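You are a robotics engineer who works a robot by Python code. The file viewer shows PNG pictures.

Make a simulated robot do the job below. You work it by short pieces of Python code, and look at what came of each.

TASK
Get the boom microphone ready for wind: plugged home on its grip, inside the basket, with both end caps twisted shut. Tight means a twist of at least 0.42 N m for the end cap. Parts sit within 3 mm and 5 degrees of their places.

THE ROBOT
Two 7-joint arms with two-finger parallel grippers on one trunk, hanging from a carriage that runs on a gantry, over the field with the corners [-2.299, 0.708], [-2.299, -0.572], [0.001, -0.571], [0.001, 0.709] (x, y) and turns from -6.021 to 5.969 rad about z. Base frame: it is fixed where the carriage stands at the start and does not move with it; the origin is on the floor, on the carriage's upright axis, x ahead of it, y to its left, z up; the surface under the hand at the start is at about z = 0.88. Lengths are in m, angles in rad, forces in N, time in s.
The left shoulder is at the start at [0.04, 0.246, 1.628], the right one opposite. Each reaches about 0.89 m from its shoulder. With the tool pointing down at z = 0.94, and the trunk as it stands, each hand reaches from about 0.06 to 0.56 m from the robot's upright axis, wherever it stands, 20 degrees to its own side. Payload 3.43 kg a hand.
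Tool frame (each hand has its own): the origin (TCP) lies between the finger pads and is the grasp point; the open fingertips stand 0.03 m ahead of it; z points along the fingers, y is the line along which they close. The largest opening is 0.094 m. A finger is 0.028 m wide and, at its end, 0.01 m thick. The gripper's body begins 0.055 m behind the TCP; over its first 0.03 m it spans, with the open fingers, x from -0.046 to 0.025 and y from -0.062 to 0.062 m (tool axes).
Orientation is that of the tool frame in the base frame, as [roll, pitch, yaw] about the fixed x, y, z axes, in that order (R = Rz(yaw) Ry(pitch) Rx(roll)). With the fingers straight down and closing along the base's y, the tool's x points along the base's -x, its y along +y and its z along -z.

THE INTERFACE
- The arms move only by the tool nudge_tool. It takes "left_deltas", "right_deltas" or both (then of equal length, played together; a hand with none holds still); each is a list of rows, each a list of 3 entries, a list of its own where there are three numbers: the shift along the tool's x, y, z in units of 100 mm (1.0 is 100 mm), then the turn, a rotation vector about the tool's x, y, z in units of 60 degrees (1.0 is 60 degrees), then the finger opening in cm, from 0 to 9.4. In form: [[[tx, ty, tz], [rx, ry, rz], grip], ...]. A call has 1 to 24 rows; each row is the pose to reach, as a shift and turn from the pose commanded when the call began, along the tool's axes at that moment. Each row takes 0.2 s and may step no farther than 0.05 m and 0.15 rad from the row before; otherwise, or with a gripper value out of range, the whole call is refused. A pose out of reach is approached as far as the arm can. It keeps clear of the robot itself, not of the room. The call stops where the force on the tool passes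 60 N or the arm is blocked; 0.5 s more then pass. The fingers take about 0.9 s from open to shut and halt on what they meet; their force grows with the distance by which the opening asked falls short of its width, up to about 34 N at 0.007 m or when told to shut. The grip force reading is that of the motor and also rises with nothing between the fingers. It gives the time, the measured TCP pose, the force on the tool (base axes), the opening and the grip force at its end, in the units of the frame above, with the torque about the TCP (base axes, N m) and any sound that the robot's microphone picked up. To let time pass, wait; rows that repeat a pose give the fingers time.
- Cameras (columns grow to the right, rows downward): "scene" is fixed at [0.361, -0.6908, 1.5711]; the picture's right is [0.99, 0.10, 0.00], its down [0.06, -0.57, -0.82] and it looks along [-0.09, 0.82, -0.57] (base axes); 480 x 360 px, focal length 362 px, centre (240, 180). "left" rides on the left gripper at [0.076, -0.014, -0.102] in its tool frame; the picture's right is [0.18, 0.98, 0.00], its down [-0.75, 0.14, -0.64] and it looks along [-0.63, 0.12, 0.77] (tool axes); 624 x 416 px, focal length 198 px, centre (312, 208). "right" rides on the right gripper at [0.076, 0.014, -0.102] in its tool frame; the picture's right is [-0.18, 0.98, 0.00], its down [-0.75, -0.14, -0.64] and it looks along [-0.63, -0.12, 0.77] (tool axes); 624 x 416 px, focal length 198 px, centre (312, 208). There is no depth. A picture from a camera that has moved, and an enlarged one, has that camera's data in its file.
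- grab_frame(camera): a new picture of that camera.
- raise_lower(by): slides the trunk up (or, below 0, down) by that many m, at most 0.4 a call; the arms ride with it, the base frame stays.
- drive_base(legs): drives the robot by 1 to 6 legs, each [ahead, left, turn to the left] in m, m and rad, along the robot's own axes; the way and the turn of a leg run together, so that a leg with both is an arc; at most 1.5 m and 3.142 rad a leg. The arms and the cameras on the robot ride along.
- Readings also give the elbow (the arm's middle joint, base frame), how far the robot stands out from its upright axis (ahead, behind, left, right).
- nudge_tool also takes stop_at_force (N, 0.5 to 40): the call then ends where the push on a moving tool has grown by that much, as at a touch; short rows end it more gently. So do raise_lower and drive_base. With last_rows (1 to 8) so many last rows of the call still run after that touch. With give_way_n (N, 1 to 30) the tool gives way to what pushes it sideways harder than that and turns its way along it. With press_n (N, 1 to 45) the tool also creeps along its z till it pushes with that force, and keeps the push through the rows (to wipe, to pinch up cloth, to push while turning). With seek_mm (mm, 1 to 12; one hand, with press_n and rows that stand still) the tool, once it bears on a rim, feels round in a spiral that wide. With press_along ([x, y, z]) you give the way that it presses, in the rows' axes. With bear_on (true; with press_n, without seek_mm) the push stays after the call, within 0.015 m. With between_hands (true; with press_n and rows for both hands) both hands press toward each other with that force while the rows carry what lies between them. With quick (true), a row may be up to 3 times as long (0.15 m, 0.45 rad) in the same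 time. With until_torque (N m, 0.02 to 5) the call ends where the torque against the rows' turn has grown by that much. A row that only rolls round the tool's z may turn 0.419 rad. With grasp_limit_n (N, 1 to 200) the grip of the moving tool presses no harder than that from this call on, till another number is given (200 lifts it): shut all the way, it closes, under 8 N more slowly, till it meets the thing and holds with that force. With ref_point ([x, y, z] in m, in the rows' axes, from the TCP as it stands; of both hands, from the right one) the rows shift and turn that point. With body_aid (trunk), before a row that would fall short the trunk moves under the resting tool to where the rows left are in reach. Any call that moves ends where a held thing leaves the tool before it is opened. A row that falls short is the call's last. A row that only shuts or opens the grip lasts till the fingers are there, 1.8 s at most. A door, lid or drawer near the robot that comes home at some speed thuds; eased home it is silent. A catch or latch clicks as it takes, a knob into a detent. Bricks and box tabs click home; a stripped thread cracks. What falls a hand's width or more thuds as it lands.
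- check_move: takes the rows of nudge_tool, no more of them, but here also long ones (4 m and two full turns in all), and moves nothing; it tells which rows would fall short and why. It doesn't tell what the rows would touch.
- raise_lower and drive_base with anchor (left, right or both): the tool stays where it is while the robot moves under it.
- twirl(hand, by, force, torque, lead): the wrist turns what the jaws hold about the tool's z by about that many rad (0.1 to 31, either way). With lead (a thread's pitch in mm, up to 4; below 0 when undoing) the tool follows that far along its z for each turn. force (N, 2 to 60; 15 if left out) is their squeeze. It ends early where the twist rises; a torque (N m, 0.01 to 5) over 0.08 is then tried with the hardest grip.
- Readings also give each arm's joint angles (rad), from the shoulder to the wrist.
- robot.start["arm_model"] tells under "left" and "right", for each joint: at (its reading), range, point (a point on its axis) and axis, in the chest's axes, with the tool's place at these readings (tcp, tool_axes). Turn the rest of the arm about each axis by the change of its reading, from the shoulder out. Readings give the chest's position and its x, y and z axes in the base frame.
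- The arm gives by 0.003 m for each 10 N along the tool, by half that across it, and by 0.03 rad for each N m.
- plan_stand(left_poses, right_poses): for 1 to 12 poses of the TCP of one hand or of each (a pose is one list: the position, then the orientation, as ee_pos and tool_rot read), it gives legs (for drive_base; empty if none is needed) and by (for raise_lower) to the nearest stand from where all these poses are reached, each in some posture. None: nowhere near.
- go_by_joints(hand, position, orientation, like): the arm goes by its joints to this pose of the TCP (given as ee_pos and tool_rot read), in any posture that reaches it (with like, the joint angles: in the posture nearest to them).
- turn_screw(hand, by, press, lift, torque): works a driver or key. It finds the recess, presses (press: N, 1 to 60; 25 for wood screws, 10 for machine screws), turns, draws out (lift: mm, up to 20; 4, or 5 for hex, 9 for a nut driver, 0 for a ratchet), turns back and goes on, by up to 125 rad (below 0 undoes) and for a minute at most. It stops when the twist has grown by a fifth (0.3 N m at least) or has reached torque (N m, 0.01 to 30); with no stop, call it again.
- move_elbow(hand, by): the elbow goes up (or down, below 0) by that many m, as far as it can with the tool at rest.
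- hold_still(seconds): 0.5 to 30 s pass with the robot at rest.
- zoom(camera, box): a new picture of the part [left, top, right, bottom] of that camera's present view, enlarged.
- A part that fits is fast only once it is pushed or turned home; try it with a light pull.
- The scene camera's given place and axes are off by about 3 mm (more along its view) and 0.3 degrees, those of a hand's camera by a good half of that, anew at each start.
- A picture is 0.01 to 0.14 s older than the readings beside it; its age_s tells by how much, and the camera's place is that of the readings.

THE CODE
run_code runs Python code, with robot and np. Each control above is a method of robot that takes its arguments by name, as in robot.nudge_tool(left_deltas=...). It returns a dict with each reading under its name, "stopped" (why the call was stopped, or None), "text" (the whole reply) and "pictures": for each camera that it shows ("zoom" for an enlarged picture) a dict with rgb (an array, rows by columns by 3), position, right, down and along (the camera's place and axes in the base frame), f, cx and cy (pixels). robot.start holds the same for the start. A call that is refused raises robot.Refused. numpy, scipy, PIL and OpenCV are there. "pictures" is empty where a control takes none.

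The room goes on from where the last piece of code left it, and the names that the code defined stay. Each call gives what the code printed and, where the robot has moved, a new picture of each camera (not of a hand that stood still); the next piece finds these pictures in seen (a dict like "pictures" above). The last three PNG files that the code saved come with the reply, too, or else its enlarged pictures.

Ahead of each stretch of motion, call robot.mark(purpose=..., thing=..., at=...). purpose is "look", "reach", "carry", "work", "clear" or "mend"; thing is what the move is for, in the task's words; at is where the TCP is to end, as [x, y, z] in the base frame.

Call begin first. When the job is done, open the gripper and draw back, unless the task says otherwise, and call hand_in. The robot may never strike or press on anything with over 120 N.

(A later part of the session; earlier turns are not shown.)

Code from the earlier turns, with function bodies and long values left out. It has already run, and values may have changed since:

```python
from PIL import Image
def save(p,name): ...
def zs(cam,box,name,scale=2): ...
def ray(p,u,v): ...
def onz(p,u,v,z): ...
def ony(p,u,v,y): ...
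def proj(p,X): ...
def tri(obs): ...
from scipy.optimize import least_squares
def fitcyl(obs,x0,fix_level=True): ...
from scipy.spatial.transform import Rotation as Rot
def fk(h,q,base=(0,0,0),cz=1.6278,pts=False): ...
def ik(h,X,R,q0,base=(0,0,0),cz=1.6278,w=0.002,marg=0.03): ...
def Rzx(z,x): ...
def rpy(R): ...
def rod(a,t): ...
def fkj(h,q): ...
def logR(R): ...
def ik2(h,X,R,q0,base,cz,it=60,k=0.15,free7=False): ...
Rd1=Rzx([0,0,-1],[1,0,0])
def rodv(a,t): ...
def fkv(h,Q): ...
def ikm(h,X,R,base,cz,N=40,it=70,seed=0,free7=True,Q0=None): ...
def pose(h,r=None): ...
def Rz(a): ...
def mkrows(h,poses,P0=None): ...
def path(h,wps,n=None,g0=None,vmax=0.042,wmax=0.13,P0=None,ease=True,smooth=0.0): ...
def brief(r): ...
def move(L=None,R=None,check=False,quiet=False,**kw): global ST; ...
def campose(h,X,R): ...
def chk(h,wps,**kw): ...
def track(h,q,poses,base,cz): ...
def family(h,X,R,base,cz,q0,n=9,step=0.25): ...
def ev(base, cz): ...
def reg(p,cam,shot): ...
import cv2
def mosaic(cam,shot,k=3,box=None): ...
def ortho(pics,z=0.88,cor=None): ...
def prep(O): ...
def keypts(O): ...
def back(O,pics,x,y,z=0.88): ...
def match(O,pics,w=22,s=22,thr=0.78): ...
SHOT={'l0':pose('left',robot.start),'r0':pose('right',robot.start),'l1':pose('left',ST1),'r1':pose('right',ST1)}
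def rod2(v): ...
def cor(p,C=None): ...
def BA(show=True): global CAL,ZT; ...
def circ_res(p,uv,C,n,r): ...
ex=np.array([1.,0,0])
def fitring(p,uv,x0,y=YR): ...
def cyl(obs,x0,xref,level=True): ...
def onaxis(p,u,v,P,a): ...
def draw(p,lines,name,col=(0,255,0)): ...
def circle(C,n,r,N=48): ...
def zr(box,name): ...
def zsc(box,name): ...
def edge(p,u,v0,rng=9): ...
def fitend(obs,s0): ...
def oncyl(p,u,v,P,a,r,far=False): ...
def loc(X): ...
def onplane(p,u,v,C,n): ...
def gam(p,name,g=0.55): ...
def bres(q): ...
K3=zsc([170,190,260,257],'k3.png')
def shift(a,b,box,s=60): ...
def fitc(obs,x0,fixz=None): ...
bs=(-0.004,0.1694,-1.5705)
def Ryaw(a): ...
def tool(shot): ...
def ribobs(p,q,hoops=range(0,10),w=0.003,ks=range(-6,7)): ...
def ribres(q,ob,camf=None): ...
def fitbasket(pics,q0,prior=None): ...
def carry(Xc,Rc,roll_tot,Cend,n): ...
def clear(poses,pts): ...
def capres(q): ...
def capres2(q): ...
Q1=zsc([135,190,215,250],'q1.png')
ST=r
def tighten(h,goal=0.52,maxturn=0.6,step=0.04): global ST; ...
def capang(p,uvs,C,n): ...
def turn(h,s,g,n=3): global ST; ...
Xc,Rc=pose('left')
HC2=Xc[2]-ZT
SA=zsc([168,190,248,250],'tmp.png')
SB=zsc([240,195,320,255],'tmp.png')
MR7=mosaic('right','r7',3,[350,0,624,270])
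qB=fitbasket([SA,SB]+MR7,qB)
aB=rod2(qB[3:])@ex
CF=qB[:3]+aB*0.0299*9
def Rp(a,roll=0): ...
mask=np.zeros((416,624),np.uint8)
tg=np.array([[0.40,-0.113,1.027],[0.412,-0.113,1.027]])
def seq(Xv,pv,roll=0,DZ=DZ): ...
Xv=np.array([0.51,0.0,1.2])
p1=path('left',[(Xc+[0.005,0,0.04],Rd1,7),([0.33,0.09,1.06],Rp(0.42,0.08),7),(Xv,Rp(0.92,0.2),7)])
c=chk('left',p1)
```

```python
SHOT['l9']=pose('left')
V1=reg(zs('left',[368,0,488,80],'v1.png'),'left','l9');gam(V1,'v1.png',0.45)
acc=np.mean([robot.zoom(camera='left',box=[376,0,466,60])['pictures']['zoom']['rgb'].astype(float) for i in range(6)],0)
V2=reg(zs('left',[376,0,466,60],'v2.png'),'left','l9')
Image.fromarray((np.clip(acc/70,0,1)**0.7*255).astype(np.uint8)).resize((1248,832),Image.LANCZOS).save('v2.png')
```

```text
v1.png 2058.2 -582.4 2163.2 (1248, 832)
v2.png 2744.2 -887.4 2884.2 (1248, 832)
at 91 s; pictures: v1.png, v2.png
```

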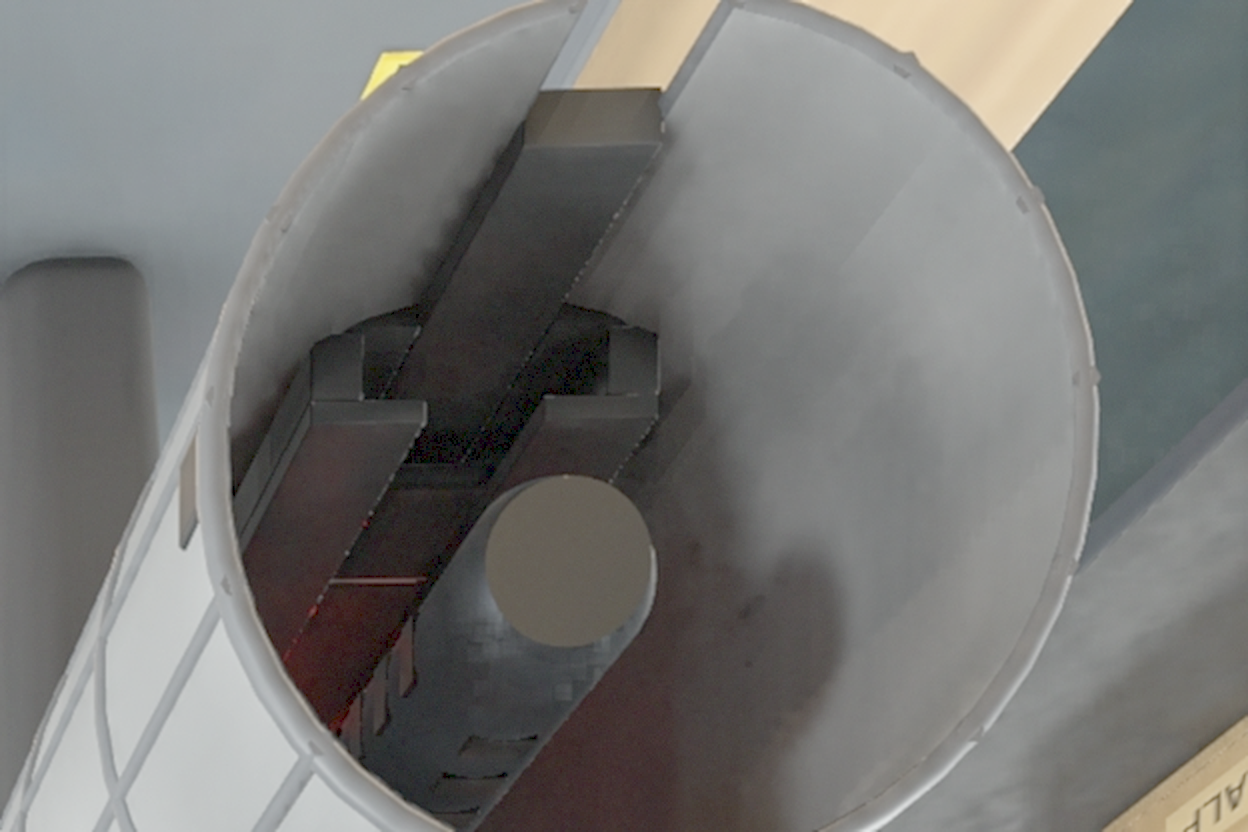

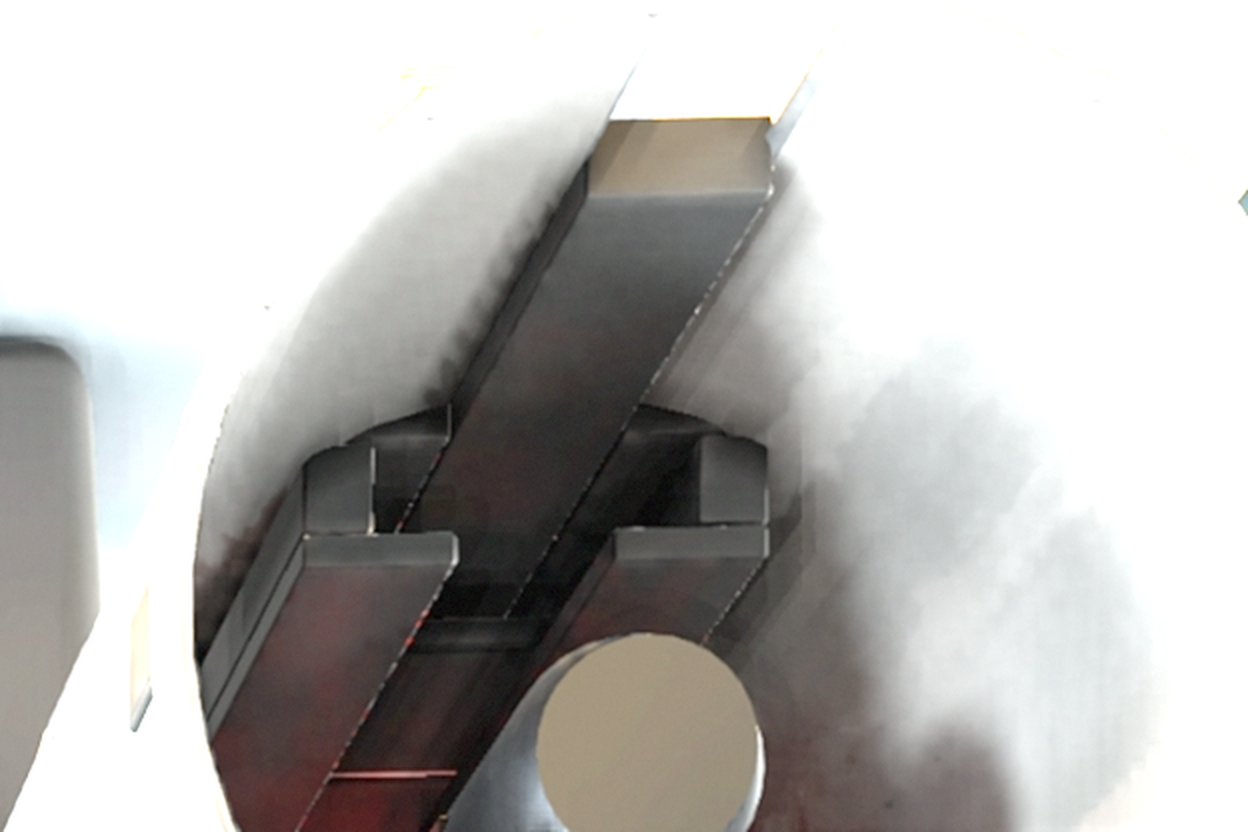

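```python
robot.mark(purpose='carry',thing='front end cap',at=[0.483,-0.113,1.055])
r=robot.raise_lower(by=-0.17);ST=r;brief(r)
Rfin=rod2(np.cross(Rp(np.pi/2,0.5)[:,2],-aB))@Rp(np.pi/2,0.5)
Xpre=CF+aB*0.010-Rfin@[0.001,0,HC2];print(Xpre)
p2=path('left',[([0.508,-0.088,1.052],Rp(1.42,0.45),7),(Xpre,Rfin,7)])
p3=[(Xpre-aB*0.017,Rfin@Rz(a),7) for a in(0,0.4,0.8,1.2)]
c=chk('left',p2+p3)
cl=min(np.min(np.hypot(np.maximum((W:=X+circle([0,0,HC2],[0,0,1],0.056)@R.T)[:,0]-CF[0],0),np.maximum(np.hypot(W[:,1]-CF[1],W[:,2]-CF[2])-0.041,0))) for X,R,g in p2);print('clearance',cl)
if 'short' not in c['text'] and cl>0.008:
    r=move(L=p2)
    SHOT['l10']=pose('left');W1=zsc([275,190,355,250],'w1.png');W2=reg(zs('left',[252,50,372,130],'w2.png'),'left','l10');gam(W2,'w2.png',0.6)
```

```text
left [0.5104, -0.0011, 1.0301] [2.893, 0.889, -0.326] F [-0.2, 0.0, -0.3] T [0.01, 0.0, -0.03] gap 0.0865 28.3 q [-0.923, 1.321, 0.309, 1.386, -1.339, 0.799, -0.728]
right [0.0192, -0.1261, 1.0483] [-1.572, 0.328, -1.574] F [-0.1, -0.7, -0.4] T [0.03, -0.02, -0.02] gap 0.094 0.1 q [0.37, 0.744, -1.288, 1.777, -0.237, 0.543, -0.805]
t 93.9 stopped None chest [-0.0024, 0.17, 1.4567] {}

[ 0.483  -0.1124  1.0558]
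   every row is in reach
clearance 0.017213029236707138
left [0.4813, -0.1111, 1.0547] [1.57, 1.069, -1.571] F [0.0, 0.2, -0.8] T [0.0, -0.01, 0.04] gap 0.0865 28.3 q [1.012, 1.119, -2.224, 0.915, -0.766, 1.962, -0.819]
right [0.0182, -0.1258, 1.0485] [-1.572, 0.328, -1.574] F [0.2, 0.4, -0.9] T [0.06, -0.01, -0.01] gap 0.094 0.0 q [0.368, 0.74, -1.29, 1.77, -0.237, 0.546, -0.806]
t 97.5 stopped None chest [-0.0034, 0.1695, 1.4595] {"left joints allow a turn about the tool's z of": [3.142, -2.967]}

w1.png 4347.6 -420.0 -120.0 (960, 720)
w2.png 2058.2 624.0 1643.2 (1248, 832)
at 97 s; pictures: scene, right, left, w1.png, w2.png
```

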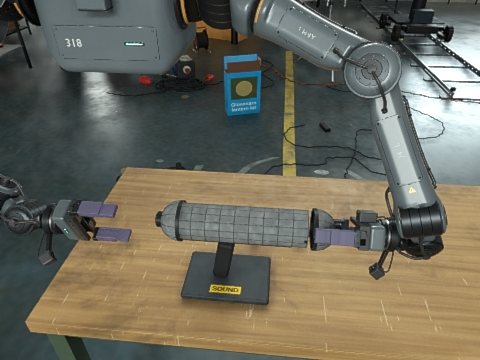

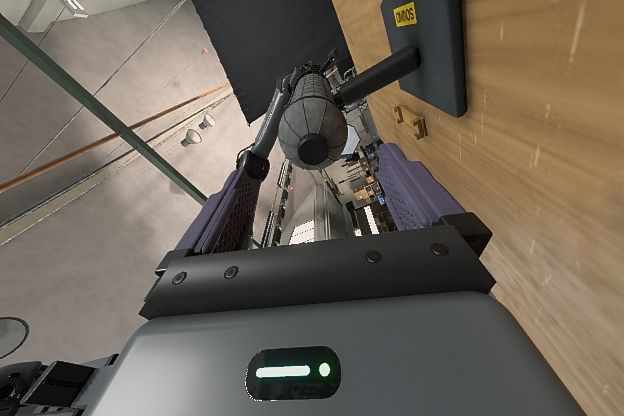

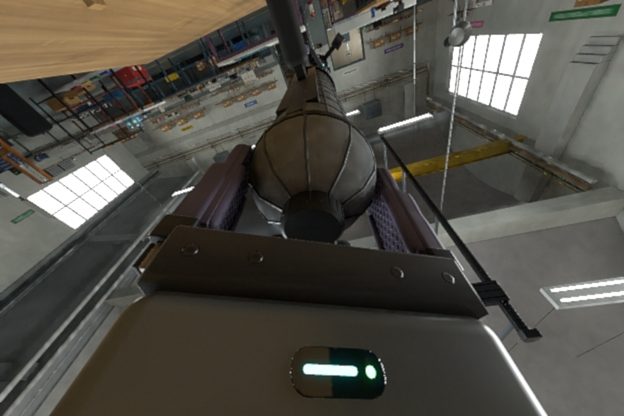

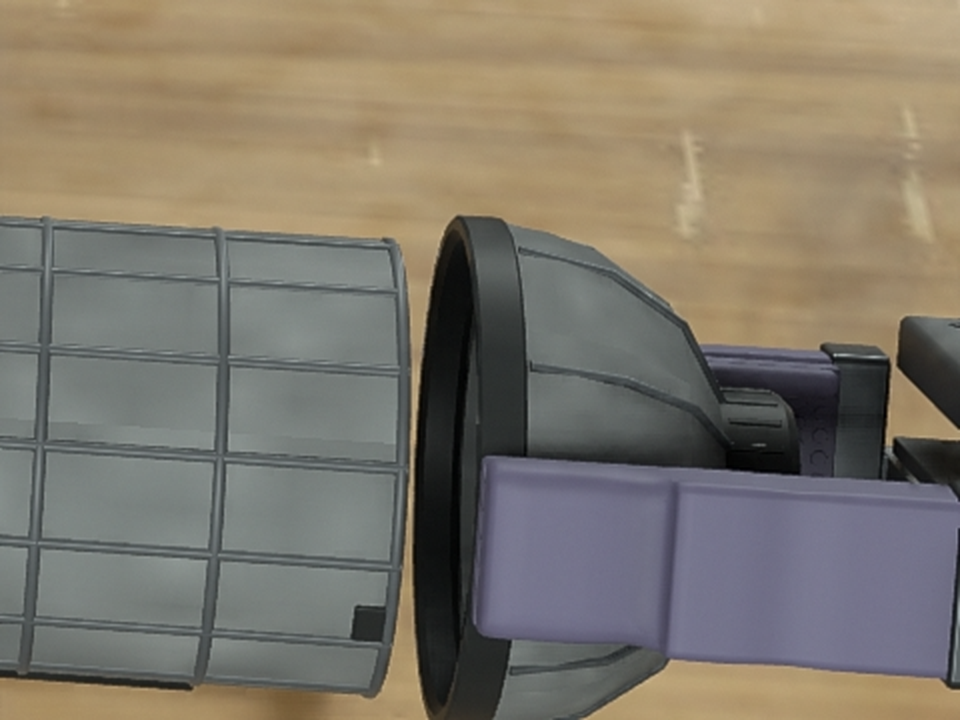

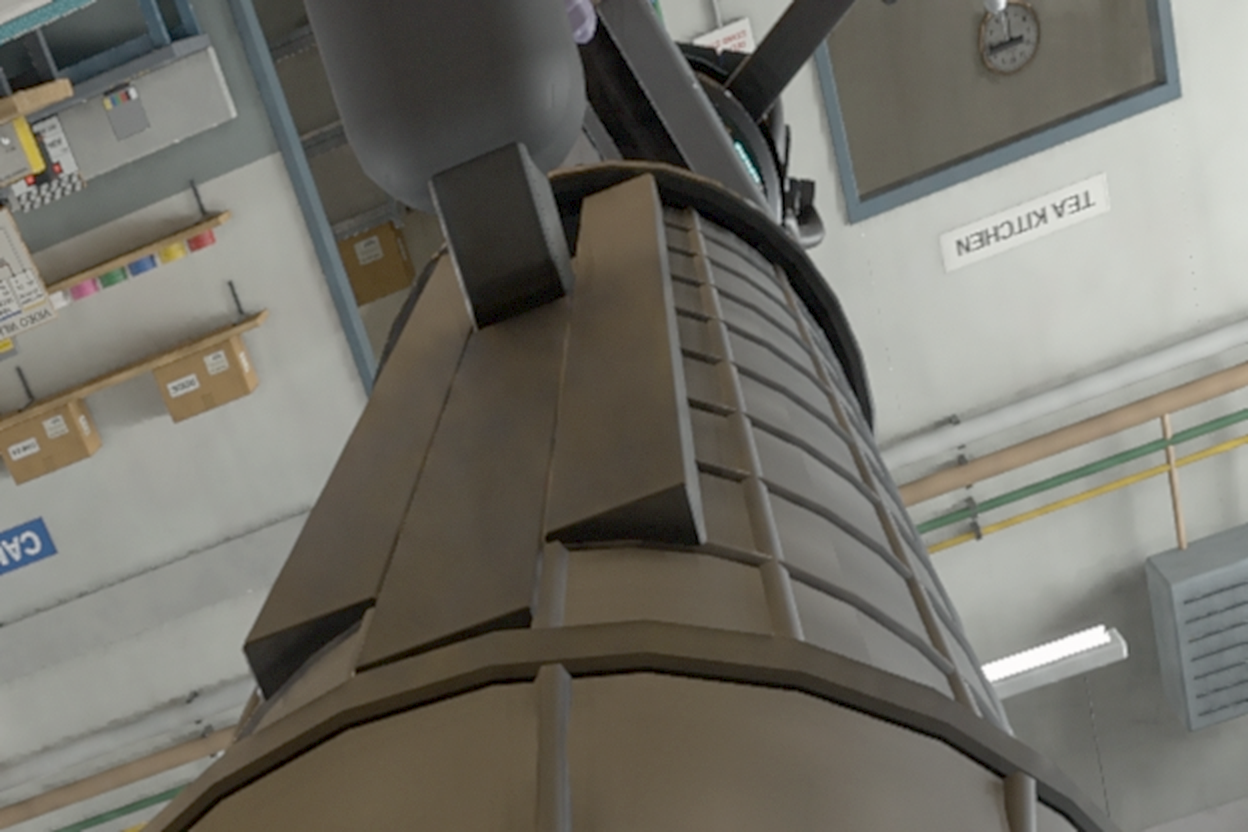

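```python
W3=zsc([275,198,355,258],'w3.png')
W4=reg(zs('left',[237,90,387,190],'w4.png'),'left','l10');gam(W4,'w4.png',0.55)
Rq=rod2(qB[3:])
def BM(s,a,r=0.0394):return qB[:3]+Rq@[s,r*np.sin(np.radians(a)),r*np.cos(np.radians(a))]
im=np.array(Image.open('w2.png')).copy()
for i in range(4,10):
    for a in(-96,-120,-144,-168):
        u,v=proj(cor(W2),BM(i*0.0299,a,0.0399));cv2.circle(im,(int(u),int(v)),3,(0,255,0),-1)
for y in(-0.0175,0.0175):
    u,v=proj(cor(W2),qB[:3]+Rq@[0.2393,y,-0.040]);cv2.circle(im,(int(u),int(v)),3,(255,0,0),-1)
Image.fromarray(im).save('w2b.png')
```

```text
w3.png 4347.6 -420.0 -216.0 (960, 720)
w4.png 1646.4 624.0 981.8 (1248, 832)
at 97 s; pictures: w3.png, w4.png, w2b.png
```

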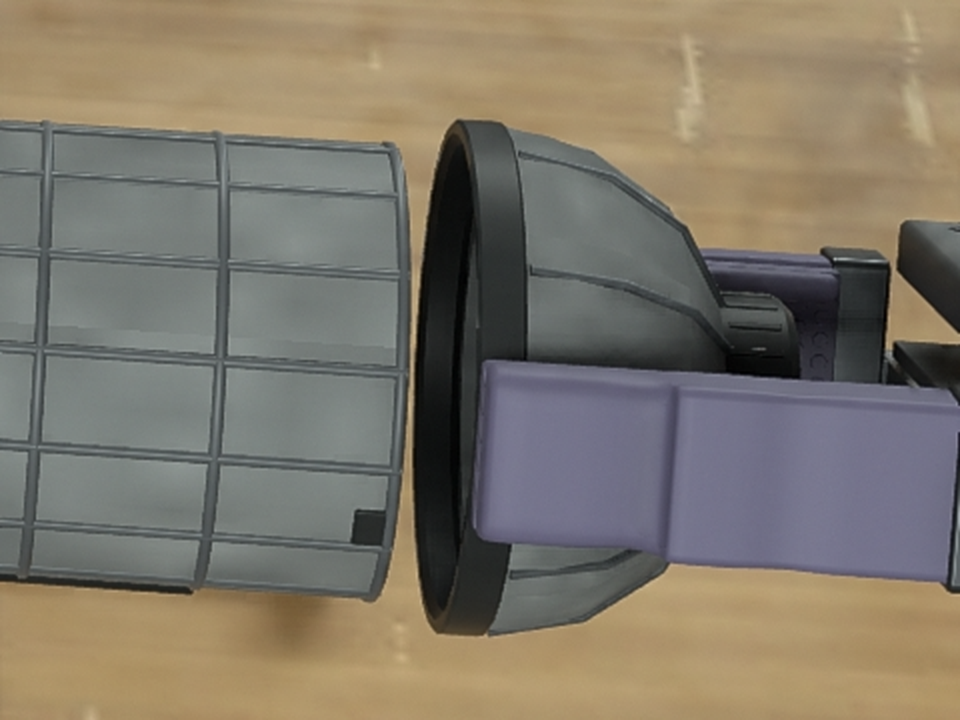

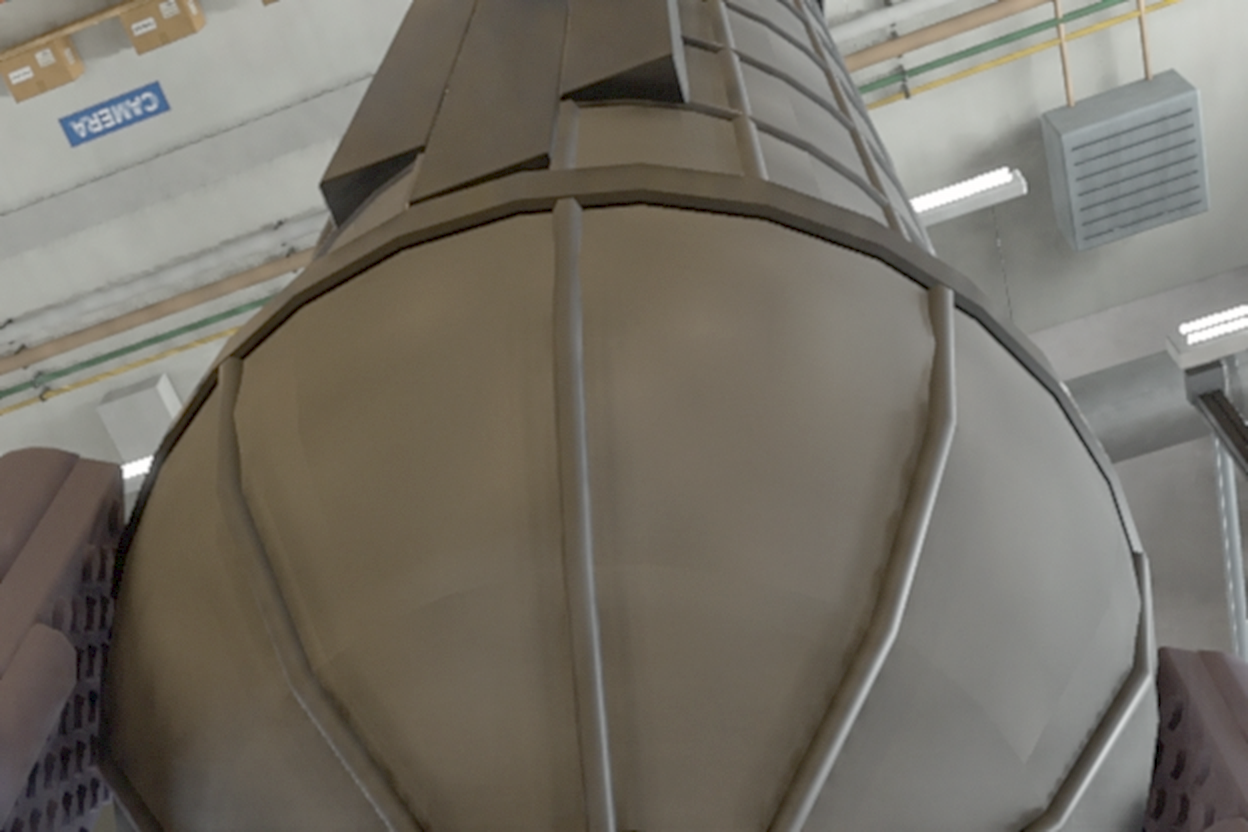

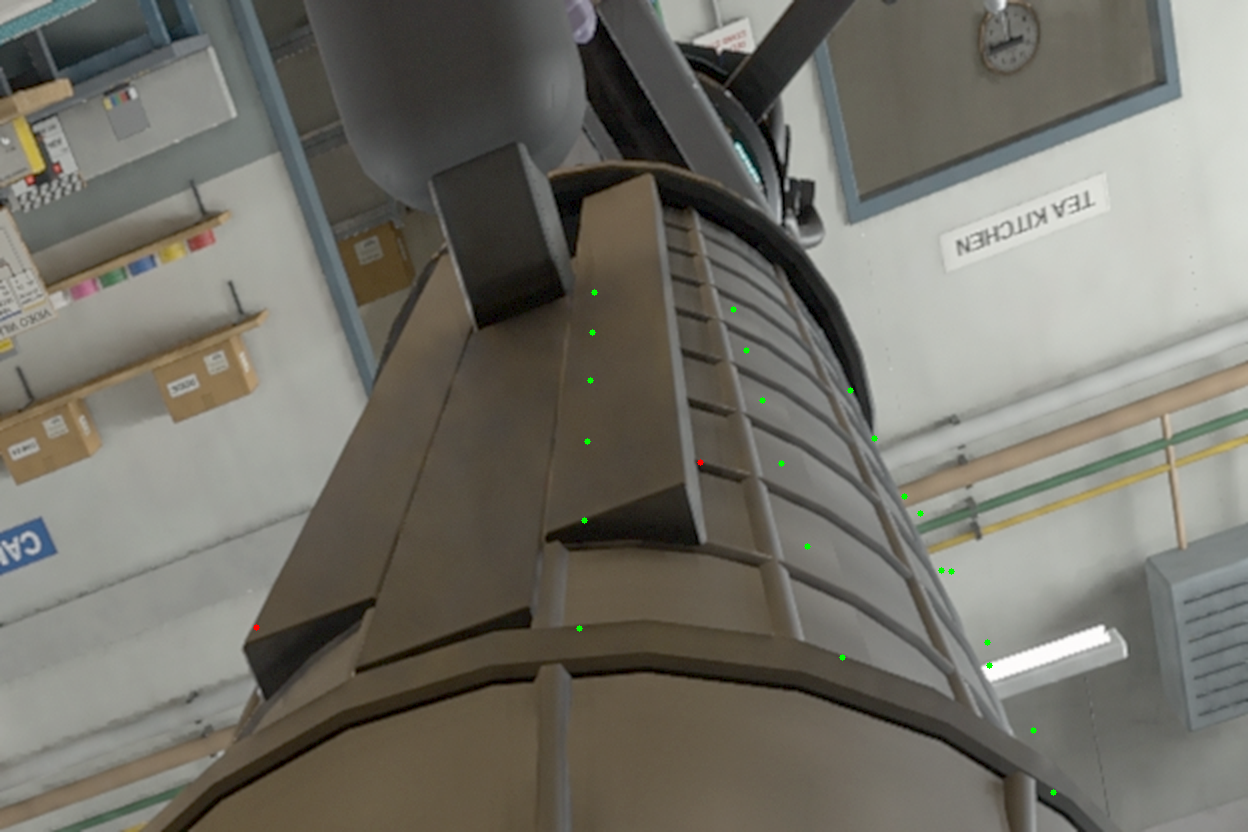

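```python
Xt,Rt=tool('l10')
f1=onplane(W2,245,648,qB[:3]+aB*0.2393,aB);f2=onplane(W2,685,484,qB[:3]+aB*0.2393,aB)
print('feet',f1,f2,np.linalg.norm(f1-f2))
ctr=(f1+f2)/2+[0,0,0.040]+aB*(0.2691-0.2393)
print('basket front centre as the hand sees it',ctr,'scene',CF)
op=[(640,163),(520,171),(400,210),(280,290),(760,178),(880,224),(960,272)]
bk=[(640,203),(520,212),(410,242),(300,304),(770,218),(880,258),(1060,398),(1110,485),(170,445)]
def cf(q):
    C=Xt+Rt@[q[0],q[1],q[2]];n=Rt[:,2]
    return np.r_[circ_res(W4,op,C,n,0.0442),circ_res(W4,bk,C-n*0.008,n,0.0440),(q[2]-HC2)*1.0]
s=least_squares(cf,[0,0,HC2]);print(s.x,(s.fun*1000).round(1));Cc=Xt+Rt@s.x;print('cap',Cc,'offset',(Cc-ctr)*1000)
def sil(p,top,bot,x):
    o,d1=ray(cor(p),*top);o,d2=ray(cor(p),*bot);n1=np.cross(d1,ex);n2=np.cross(d2,ex);n=n1/np.linalg.norm(n1)+n2/np.linalg.norm(n2);n/=np.linalg.norm(n);return n,(CF-o)@n
print(sil(W3,(388,142),(372,601),0),sil(W3,(475,120),(462,635),0))
print('tool z',Rt[:,2],aB,'rim in scene',ony(cor(W3),478,440,CF[1]-0.033))
```

```text
feet [ 0.412  -0.0937  1.0159] [ 0.4119 -0.1287  1.0158] 0.03500316978607045
basket front centre as the hand sees it [ 0.4418 -0.1113  1.0559] scene [ 0.4417 -0.1128  1.0549]
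[-0.0016  0.0008  0.0313] [ 0.1  0.3  0.3  0.1  0.1  0.1  0.3 -0.3 -0.2 -0.1 -0.1 -0.2 -0.2  0.
 -0.1 -0.1 -0. ]
cap [ 0.45   -0.111   1.0565] offset [8.2404 0.2279 0.6483]
(array([ 0.    , -0.6679, -0.7443]), np.float64(0.00031659717493123725)) (array([ 0.    , -0.6678, -0.7443]), np.float64(0.0003575634352968658))
tool z [-1.     -0.0005  0.0004] [ 1.     -0.0018  0.0014] rim in scene [ 0.4548 -0.1458  1.0709]
at 97 s; pictures: none, as the robot has not moved
```

```python
X,R=pose('left')
Ll=[(X-aB*s+[0,0,-0.0003],R,7) for s in[0.003,0.006,0.009,0.011,0.013,0.015,0.0165,0.018]]
robot.mark(purpose='carry',thing='front end cap',at=(X-aB*0.0142).tolist())
r=move(L=Ll,stop_at_force=4)
W5=zsc([275,198,355,258],'w5.png')
```

```text
left [0.4652, -0.1121, 1.0552] [1.575, 1.07, -1.566] F [0.1, -0.1, -1.9] T [0.0, -0.06, -0.17] gap 0.0865 28.2 q [0.951, 1.197, -2.047, 1.031, -0.686, 1.833, -0.667]
right [0.0183, -0.1257, 1.0486] [-1.572, 0.328, -1.574] F [-0.2, -0.3, 0.3] T [-0.02, 0.02, -0.02] gap 0.094 0.2 q [0.368, 0.74, -1.29, 1.772, -0.237, 0.545, -0.806]
t 99.4 stopped None chest [-0.0034, 0.1696, 1.4592] {"left joints allow a turn about the tool's z of": [3.491, -2.967]}

w5.png 4347.6 -420.0 -216.0 (960, 720)
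at 99 s; pictures: scene, left, w5.png
```

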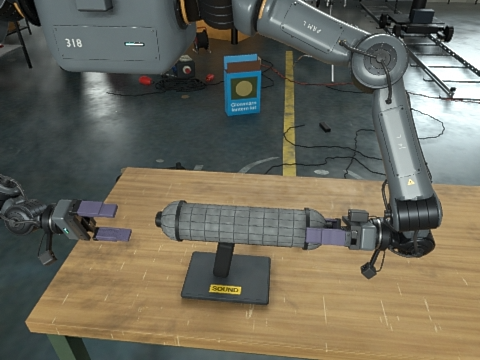

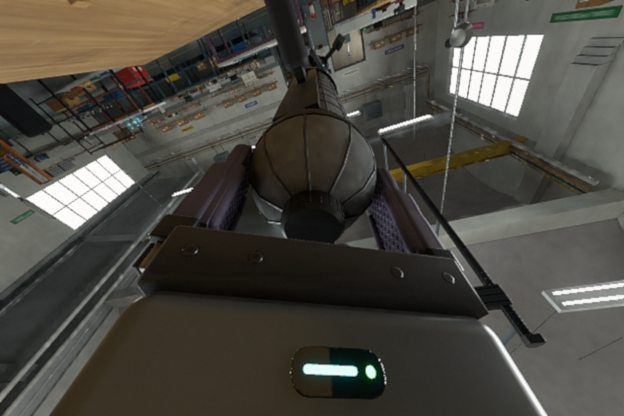

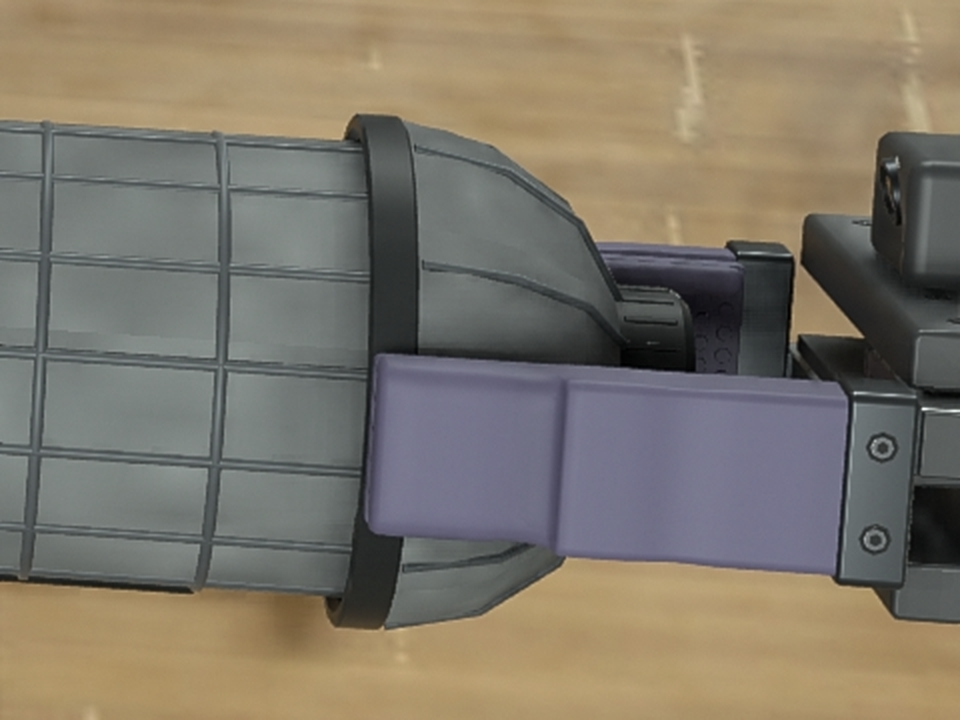

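```python
X,R=pose('left');Rtw0=R.copy();c_=np.array([-0.0013,0,0])
angs=[0.08,0.22,0.36,0.5,0.63,0.74,0.82,0.88,0.93,0.97,1.0,1.03]
rows=[[((c_-Rz(a)@c_)/0.1).tolist(),[0,0,a/(np.pi/3)],7.0] for a in angs]
robot.mark(purpose='work',thing='front end cap',at=X.tolist())
r=robot.nudge_tool(left_deltas=rows,press_n=4,until_torque=0.55);ST=r;brief(r)
print('turned',Rot.from_matrix(Rtw0.T@pose('left')[1]).as_rotvec(),'twist',-np.array(r['left_torque'])@pose('left')[1][:,2])
W6=zsc([275,198,355,258],'w6.png')
```

```text
left [0.4649, -0.1121, 1.0557] [1.572, 0.052, -1.572] F [3.7, 2.3, -2.5] T [0.41, -0.13, -0.09] gap 0.0865 28.2 q [0.733, 1.285, -1.766, 1.114, -0.288, 1.754, -1.257]
right [0.0186, -0.1253, 1.0485] [-1.572, 0.328, -1.574] F [-0.1, -0.4, -0.8] T [-0.03, -0.01, 0.02] gap 0.094 0.0 q [0.368, 0.74, -1.29, 1.772, -0.237, 0.545, -0.806]
t 103.3 stopped None chest [-0.0031, 0.1699, 1.4592] {"left joints allow a turn about the tool's z of": [2.443, -4.014]}

turned [ 0.0006 -0.0026  1.018 ] twist 0.4100558014948684
w6.png 4347.6 -420.0 -216.0 (960, 720)
at 103 s; pictures: scene, left, w6.png
```

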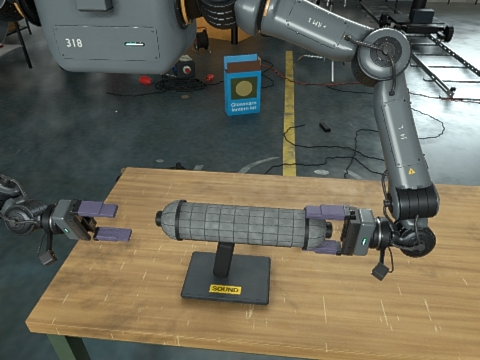

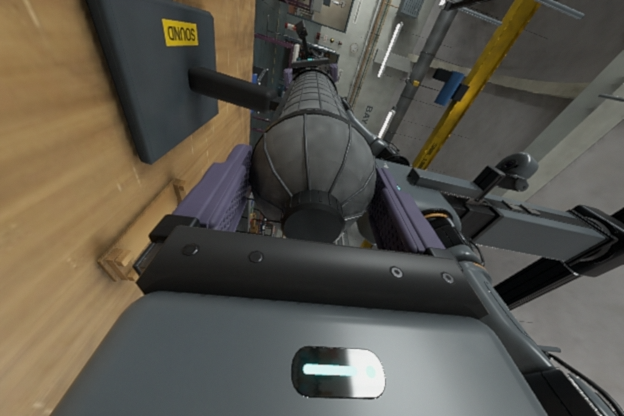

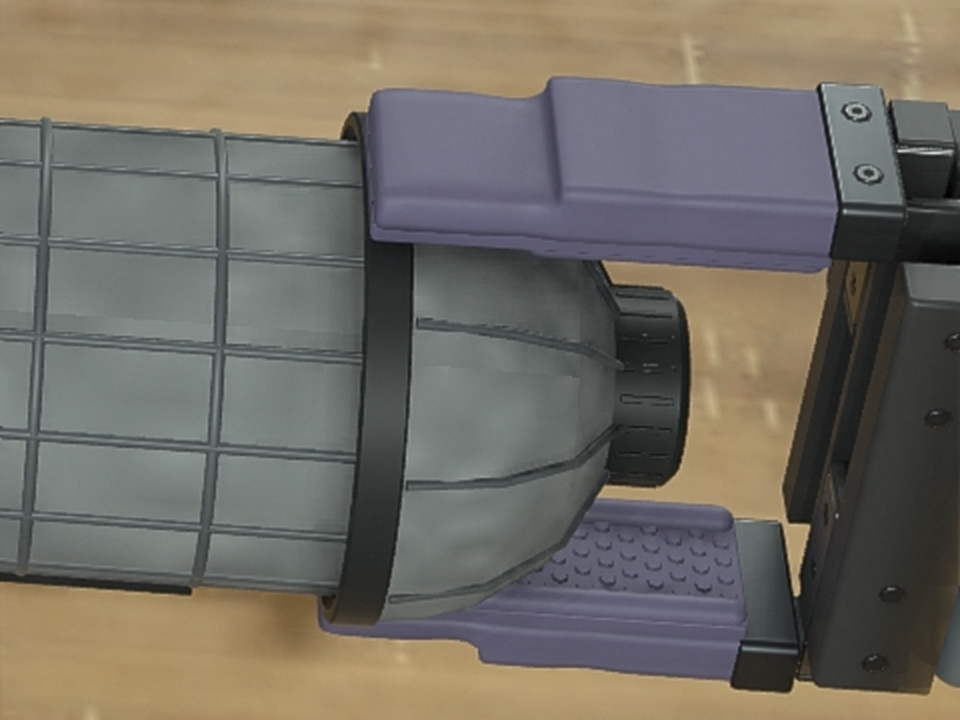

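```python
robot.mark(purpose='work',thing='front end cap',at=pose('left')[0].tolist())
T=turn('left',0.06,7.0,n=4)
for i in range(2):
    if T<0.52:T=turn('left',0.04,7.0)
W7=zsc([275,198,355,258],'w7.png');W8=zsc([145,185,345,320],'w8.png')
```

```text
angle 1.077 twist 0.38 F [3.2, 0.9, -2.6] other [0.0, 0.02, -0.02] None None 0.0865
angle 1.107 twist 0.52 F [3.1, 0.9, -2.6] other [0.01, 0.03, 0.01] None None 0.0865
angle 1.129 twist 1.17 F [3.0, 1.3, -2.0] other [0.0, 0.02, -0.02] None None 0.0866
w7.png 4347.6 -420.0 -216.0 (960, 720)
w8.png 1739.0 456.0 12.0 (960, 720)
at 106 s; pictures: scene, left, w7.png, w8.png
```

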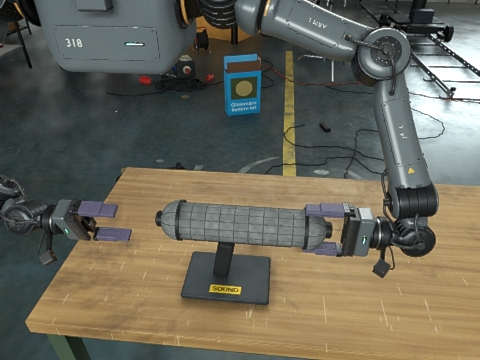

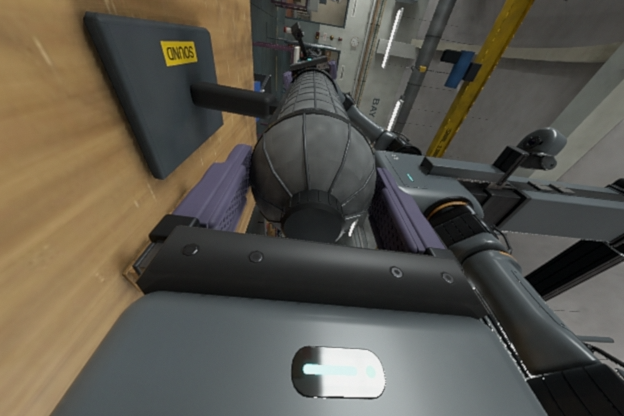

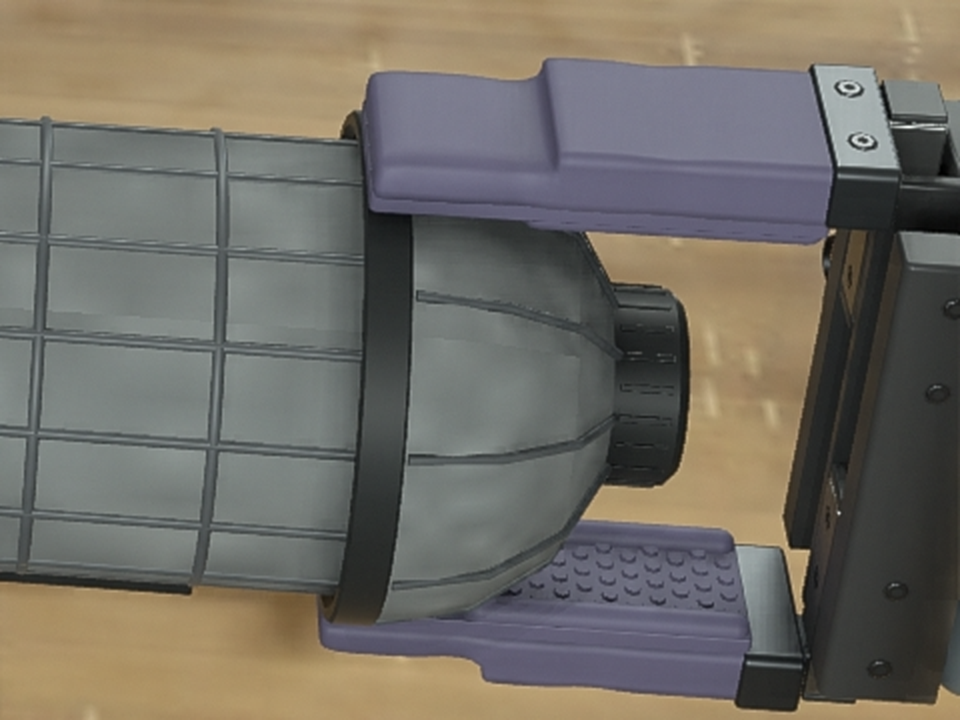

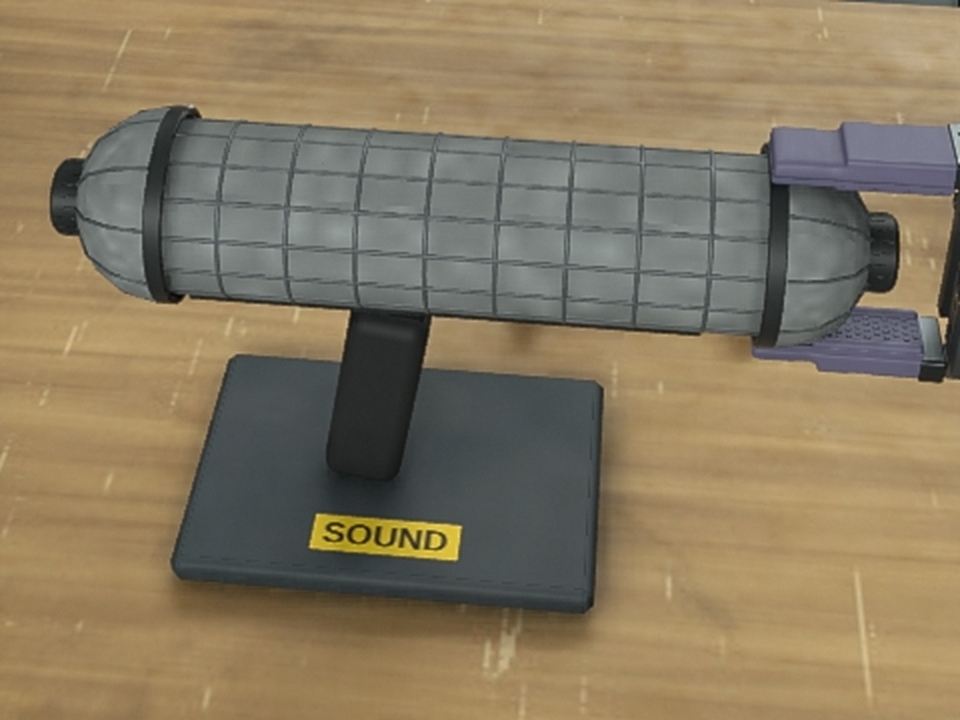

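```python
X,R=pose('left')
Xend=np.array([0.55,0.0,1.065])
def retreat():
    X,R=pose('left')
    return path('left',[(X+[0.03,0,0],R,9.4),([0.525,-0.065,1.057],Rz(0.25)@R,9.4),(Xend,Rz(0.5)@R,9.4)],vmax=0.025)
pb=retreat();c=chk('left',pb)
fing=np.array([[x,y,z] for x in(-0.014,0,0.014) for y in(-0.047,0.047) for z in np.linspace(-0.055,0.03,9)]+[[x,y,-0.055] for x in(-0.03,0,0.025) for y in(-0.04,-0.02,0,0.02,0.04)])
def capclear(W):
    s=W[:,0]-0.4345;rr=np.hypot(W[:,1]+0.1125,W[:,2]-1.0555)
    dome=np.where(s<0.008,rr-0.0443,np.hypot(s-0.006,rr)-0.0443);knob=np.hypot(np.maximum(s-0.058,0),np.maximum(rr-0.017,0))
    return np.minimum(dome,knob).min()
print([round(capclear(x+fing@r_.T)*1000,1) for x,r_,g in pb])
if 'short' not in c['text']:
    robot.mark(purpose='clear',thing='front end cap',at=Xend.tolist())
    r=move(L=[(X,R,9.4)])
    r=move(L=retreat())
    Z1=zsc([145,185,345,320],'z1.png');Z2=zsc([275,198,355,258],'z2.png');Z3=zsc([135,190,215,250],'z3.png')
```

```text
every row is in reach
[np.float64(3.1), np.float64(10.3), np.float64(19.5), np.float64(32.2), np.float64(46.1), np.float64(63.0), np.float64(77.1), np.float64(84.0)]
left [0.4637, -0.1117, 1.0563] [1.576, -0.066, -1.57] F [-0.4, 0.5, -0.2] T [-0.02, -0.01, -0.03] gap 0.094 0.1 q [0.702, 1.293, -1.735, 1.124, -0.239, 1.745, -1.326]
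right [0.0183, -0.1258, 1.0485] [-1.572, 0.328, -1.574] F [0.7, 1.6, 0.5] T [0.0, -0.01, 0.02] gap 0.094 0.1 q [0.368, 0.74, -1.29, 1.772, -0.237, 0.545, -0.806]
t 107.0 stopped None chest [-0.0033, 0.1696, 1.4593] {'left_mean force': [0.68, -0.11, -0.58], 'right_mean force': [-0.16, 0.1, -0.08], "left joints allow a turn about the tool's z of": [2.269, -4.189]}

left [0.5497, -0.0015, 1.0616] [1.554, -0.095, -1.063] F [-0.2, 0.1, 0.0] T [0.01, 0.02, -0.02] gap 0.094 0.0 q [-0.093, 1.332, -1.054, 0.948, -1.03, 1.984, -2.225]
right [0.0182, -0.1259, 1.0486] [-1.572, 0.328, -1.574] F [0.2, 0.9, -0.2] T [-0.01, 0.0, 0.0] gap 0.094 0.0 q [0.368, 0.74, -1.29, 1.772, -0.237, 0.545, -0.806]
t 109.1 stopped None chest [-0.0033, 0.1695, 1.4592] {"left joints allow a turn about the tool's z of": [2.443, -4.189]}

z1.png 1739.0 456.0 12.0 (960, 720)
z2.png 4347.6 -420.0 -216.0 (960, 720)
z3.png 4347.6 1260.0 -120.0 (960, 720)
at 109 s; pictures: scene, left, z1.png, z2.png, z3.png
```

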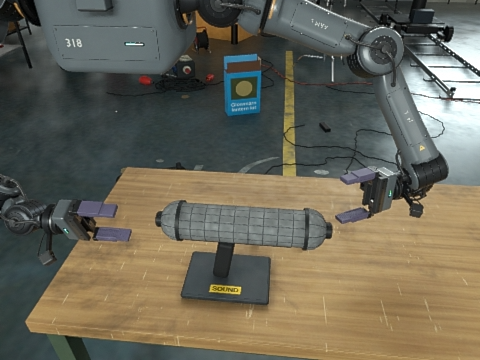

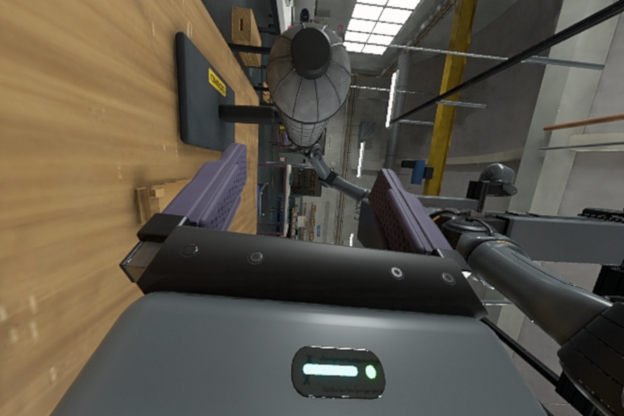

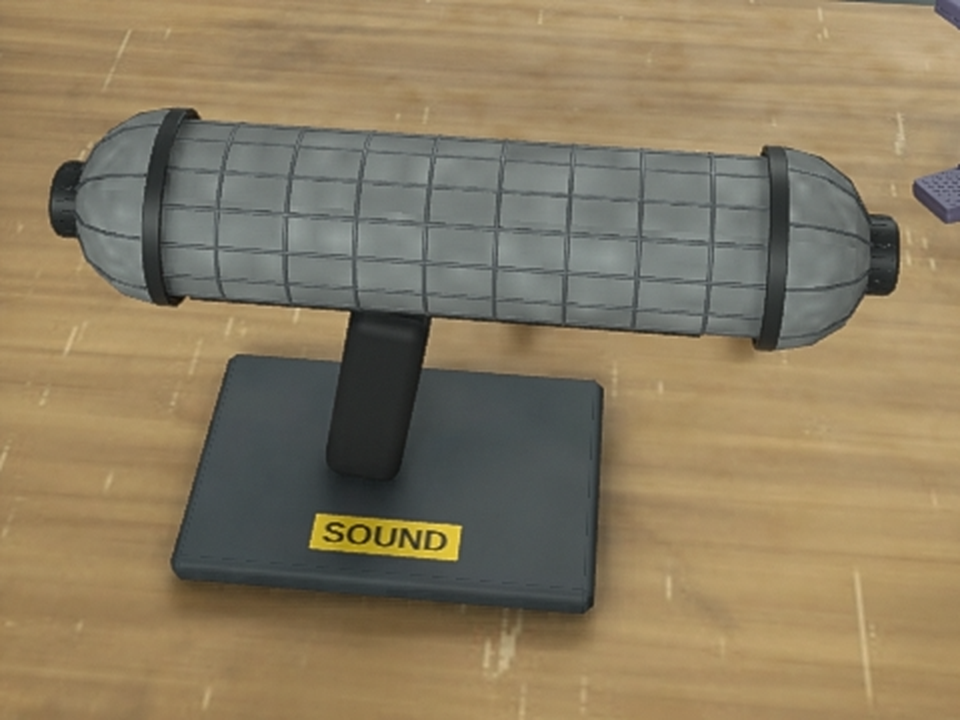

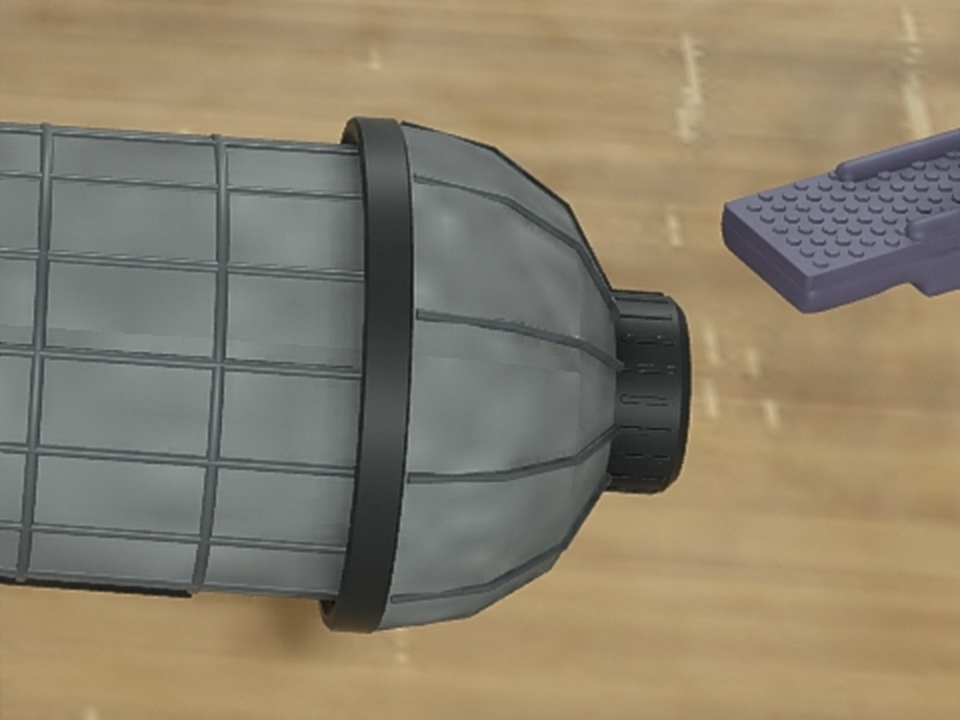

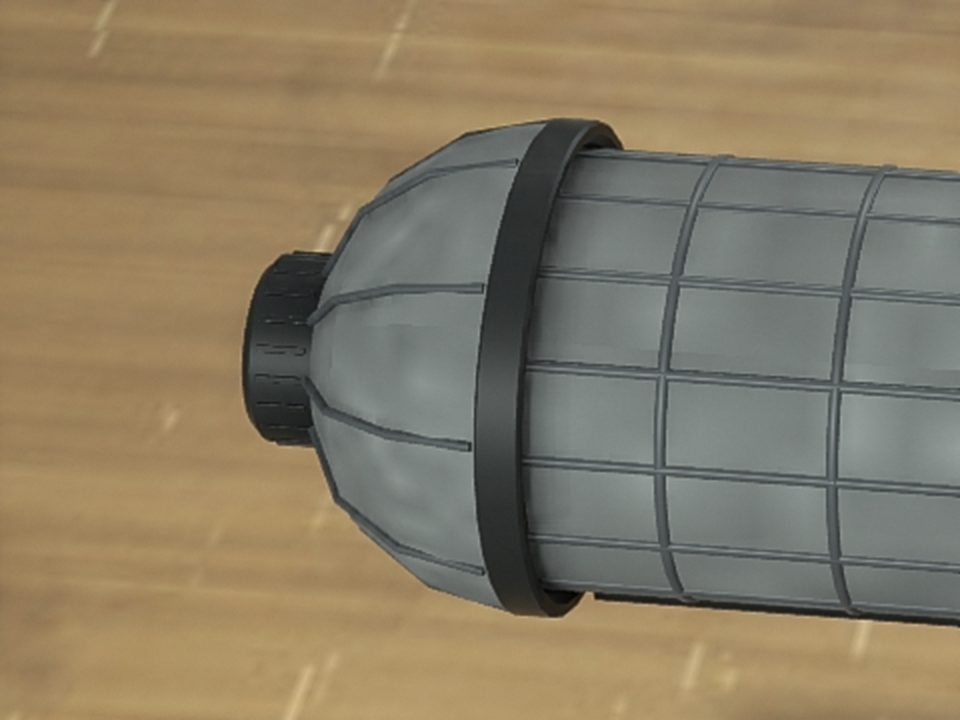

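```python
print('rear set on',capang(Q1,[(472,335),(467,490)],qB[:3],aB),'now',capang(Z3,[(483,288),(469,446)],qB[:3],aB))
print('front set on',capang(W5,[(416,149),(424,265)],qB[:3],aB),'now',capang(Z2,[(416,178),(418,315),(409,477)],qB[:3],aB))
K9=zsc([170,190,260,257],'tmp.png')
for nm,box,z in(('hoop1',(190,300,250,450),1.08),('hoop3',(495,330,555,470),1.08),('grip',(495,575,690,650),0.99),('base',(235,645,300,700),0.895)):
    dx,dy,mx=shift(K3,K9,box,s=20);u,v=(box[0]+box[2])/2,(box[1]+box[3])/2
    print(nm,round(mx,2),((onz(cor(K9),u+dx,v+dy,z)-onz(cor(K3),u,v,z))*1000).round(2))
print(fitbasket([zsc([168,190,248,250],'tmp.png'),zsc([240,195,320,255],'tmp.png')],qB))
zsc([120,160,420,340],'fin.png')
```

```text
rear set on [-42.0, -77.7] now [-31.1, -66.9]
front set on [11.9, -24.1] now [0.0, -35.5, -70.5]
tmp.png 3864.4 746.6 -104.0 (960, 720)
hoop1 0.97 [-0.43  0.05  0.  ]
hoop3 0.93 [-0.42 -0.27  0.  ]
grip 0.95 [-0.73 -0.63  0.  ]
base 0.98 [-0.67 -0.03  0.  ]
tmp.png 4347.6 864.0 -120.0 (960, 720)
tmp.png 4347.6 0.0 -180.0 (960, 720)
n {'s': 142} med mm 0.14816402917462254 [ 0.1724 -0.1121  1.0546  0.0018  0.0001 -0.0051]
[ 0.1724 -0.1121  1.0546  0.0018  0.0001 -0.0051]
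fin.png 1159.4 384.0 144.0 (960, 720)
at 109 s; pictures: tmp.png, fin.png
```

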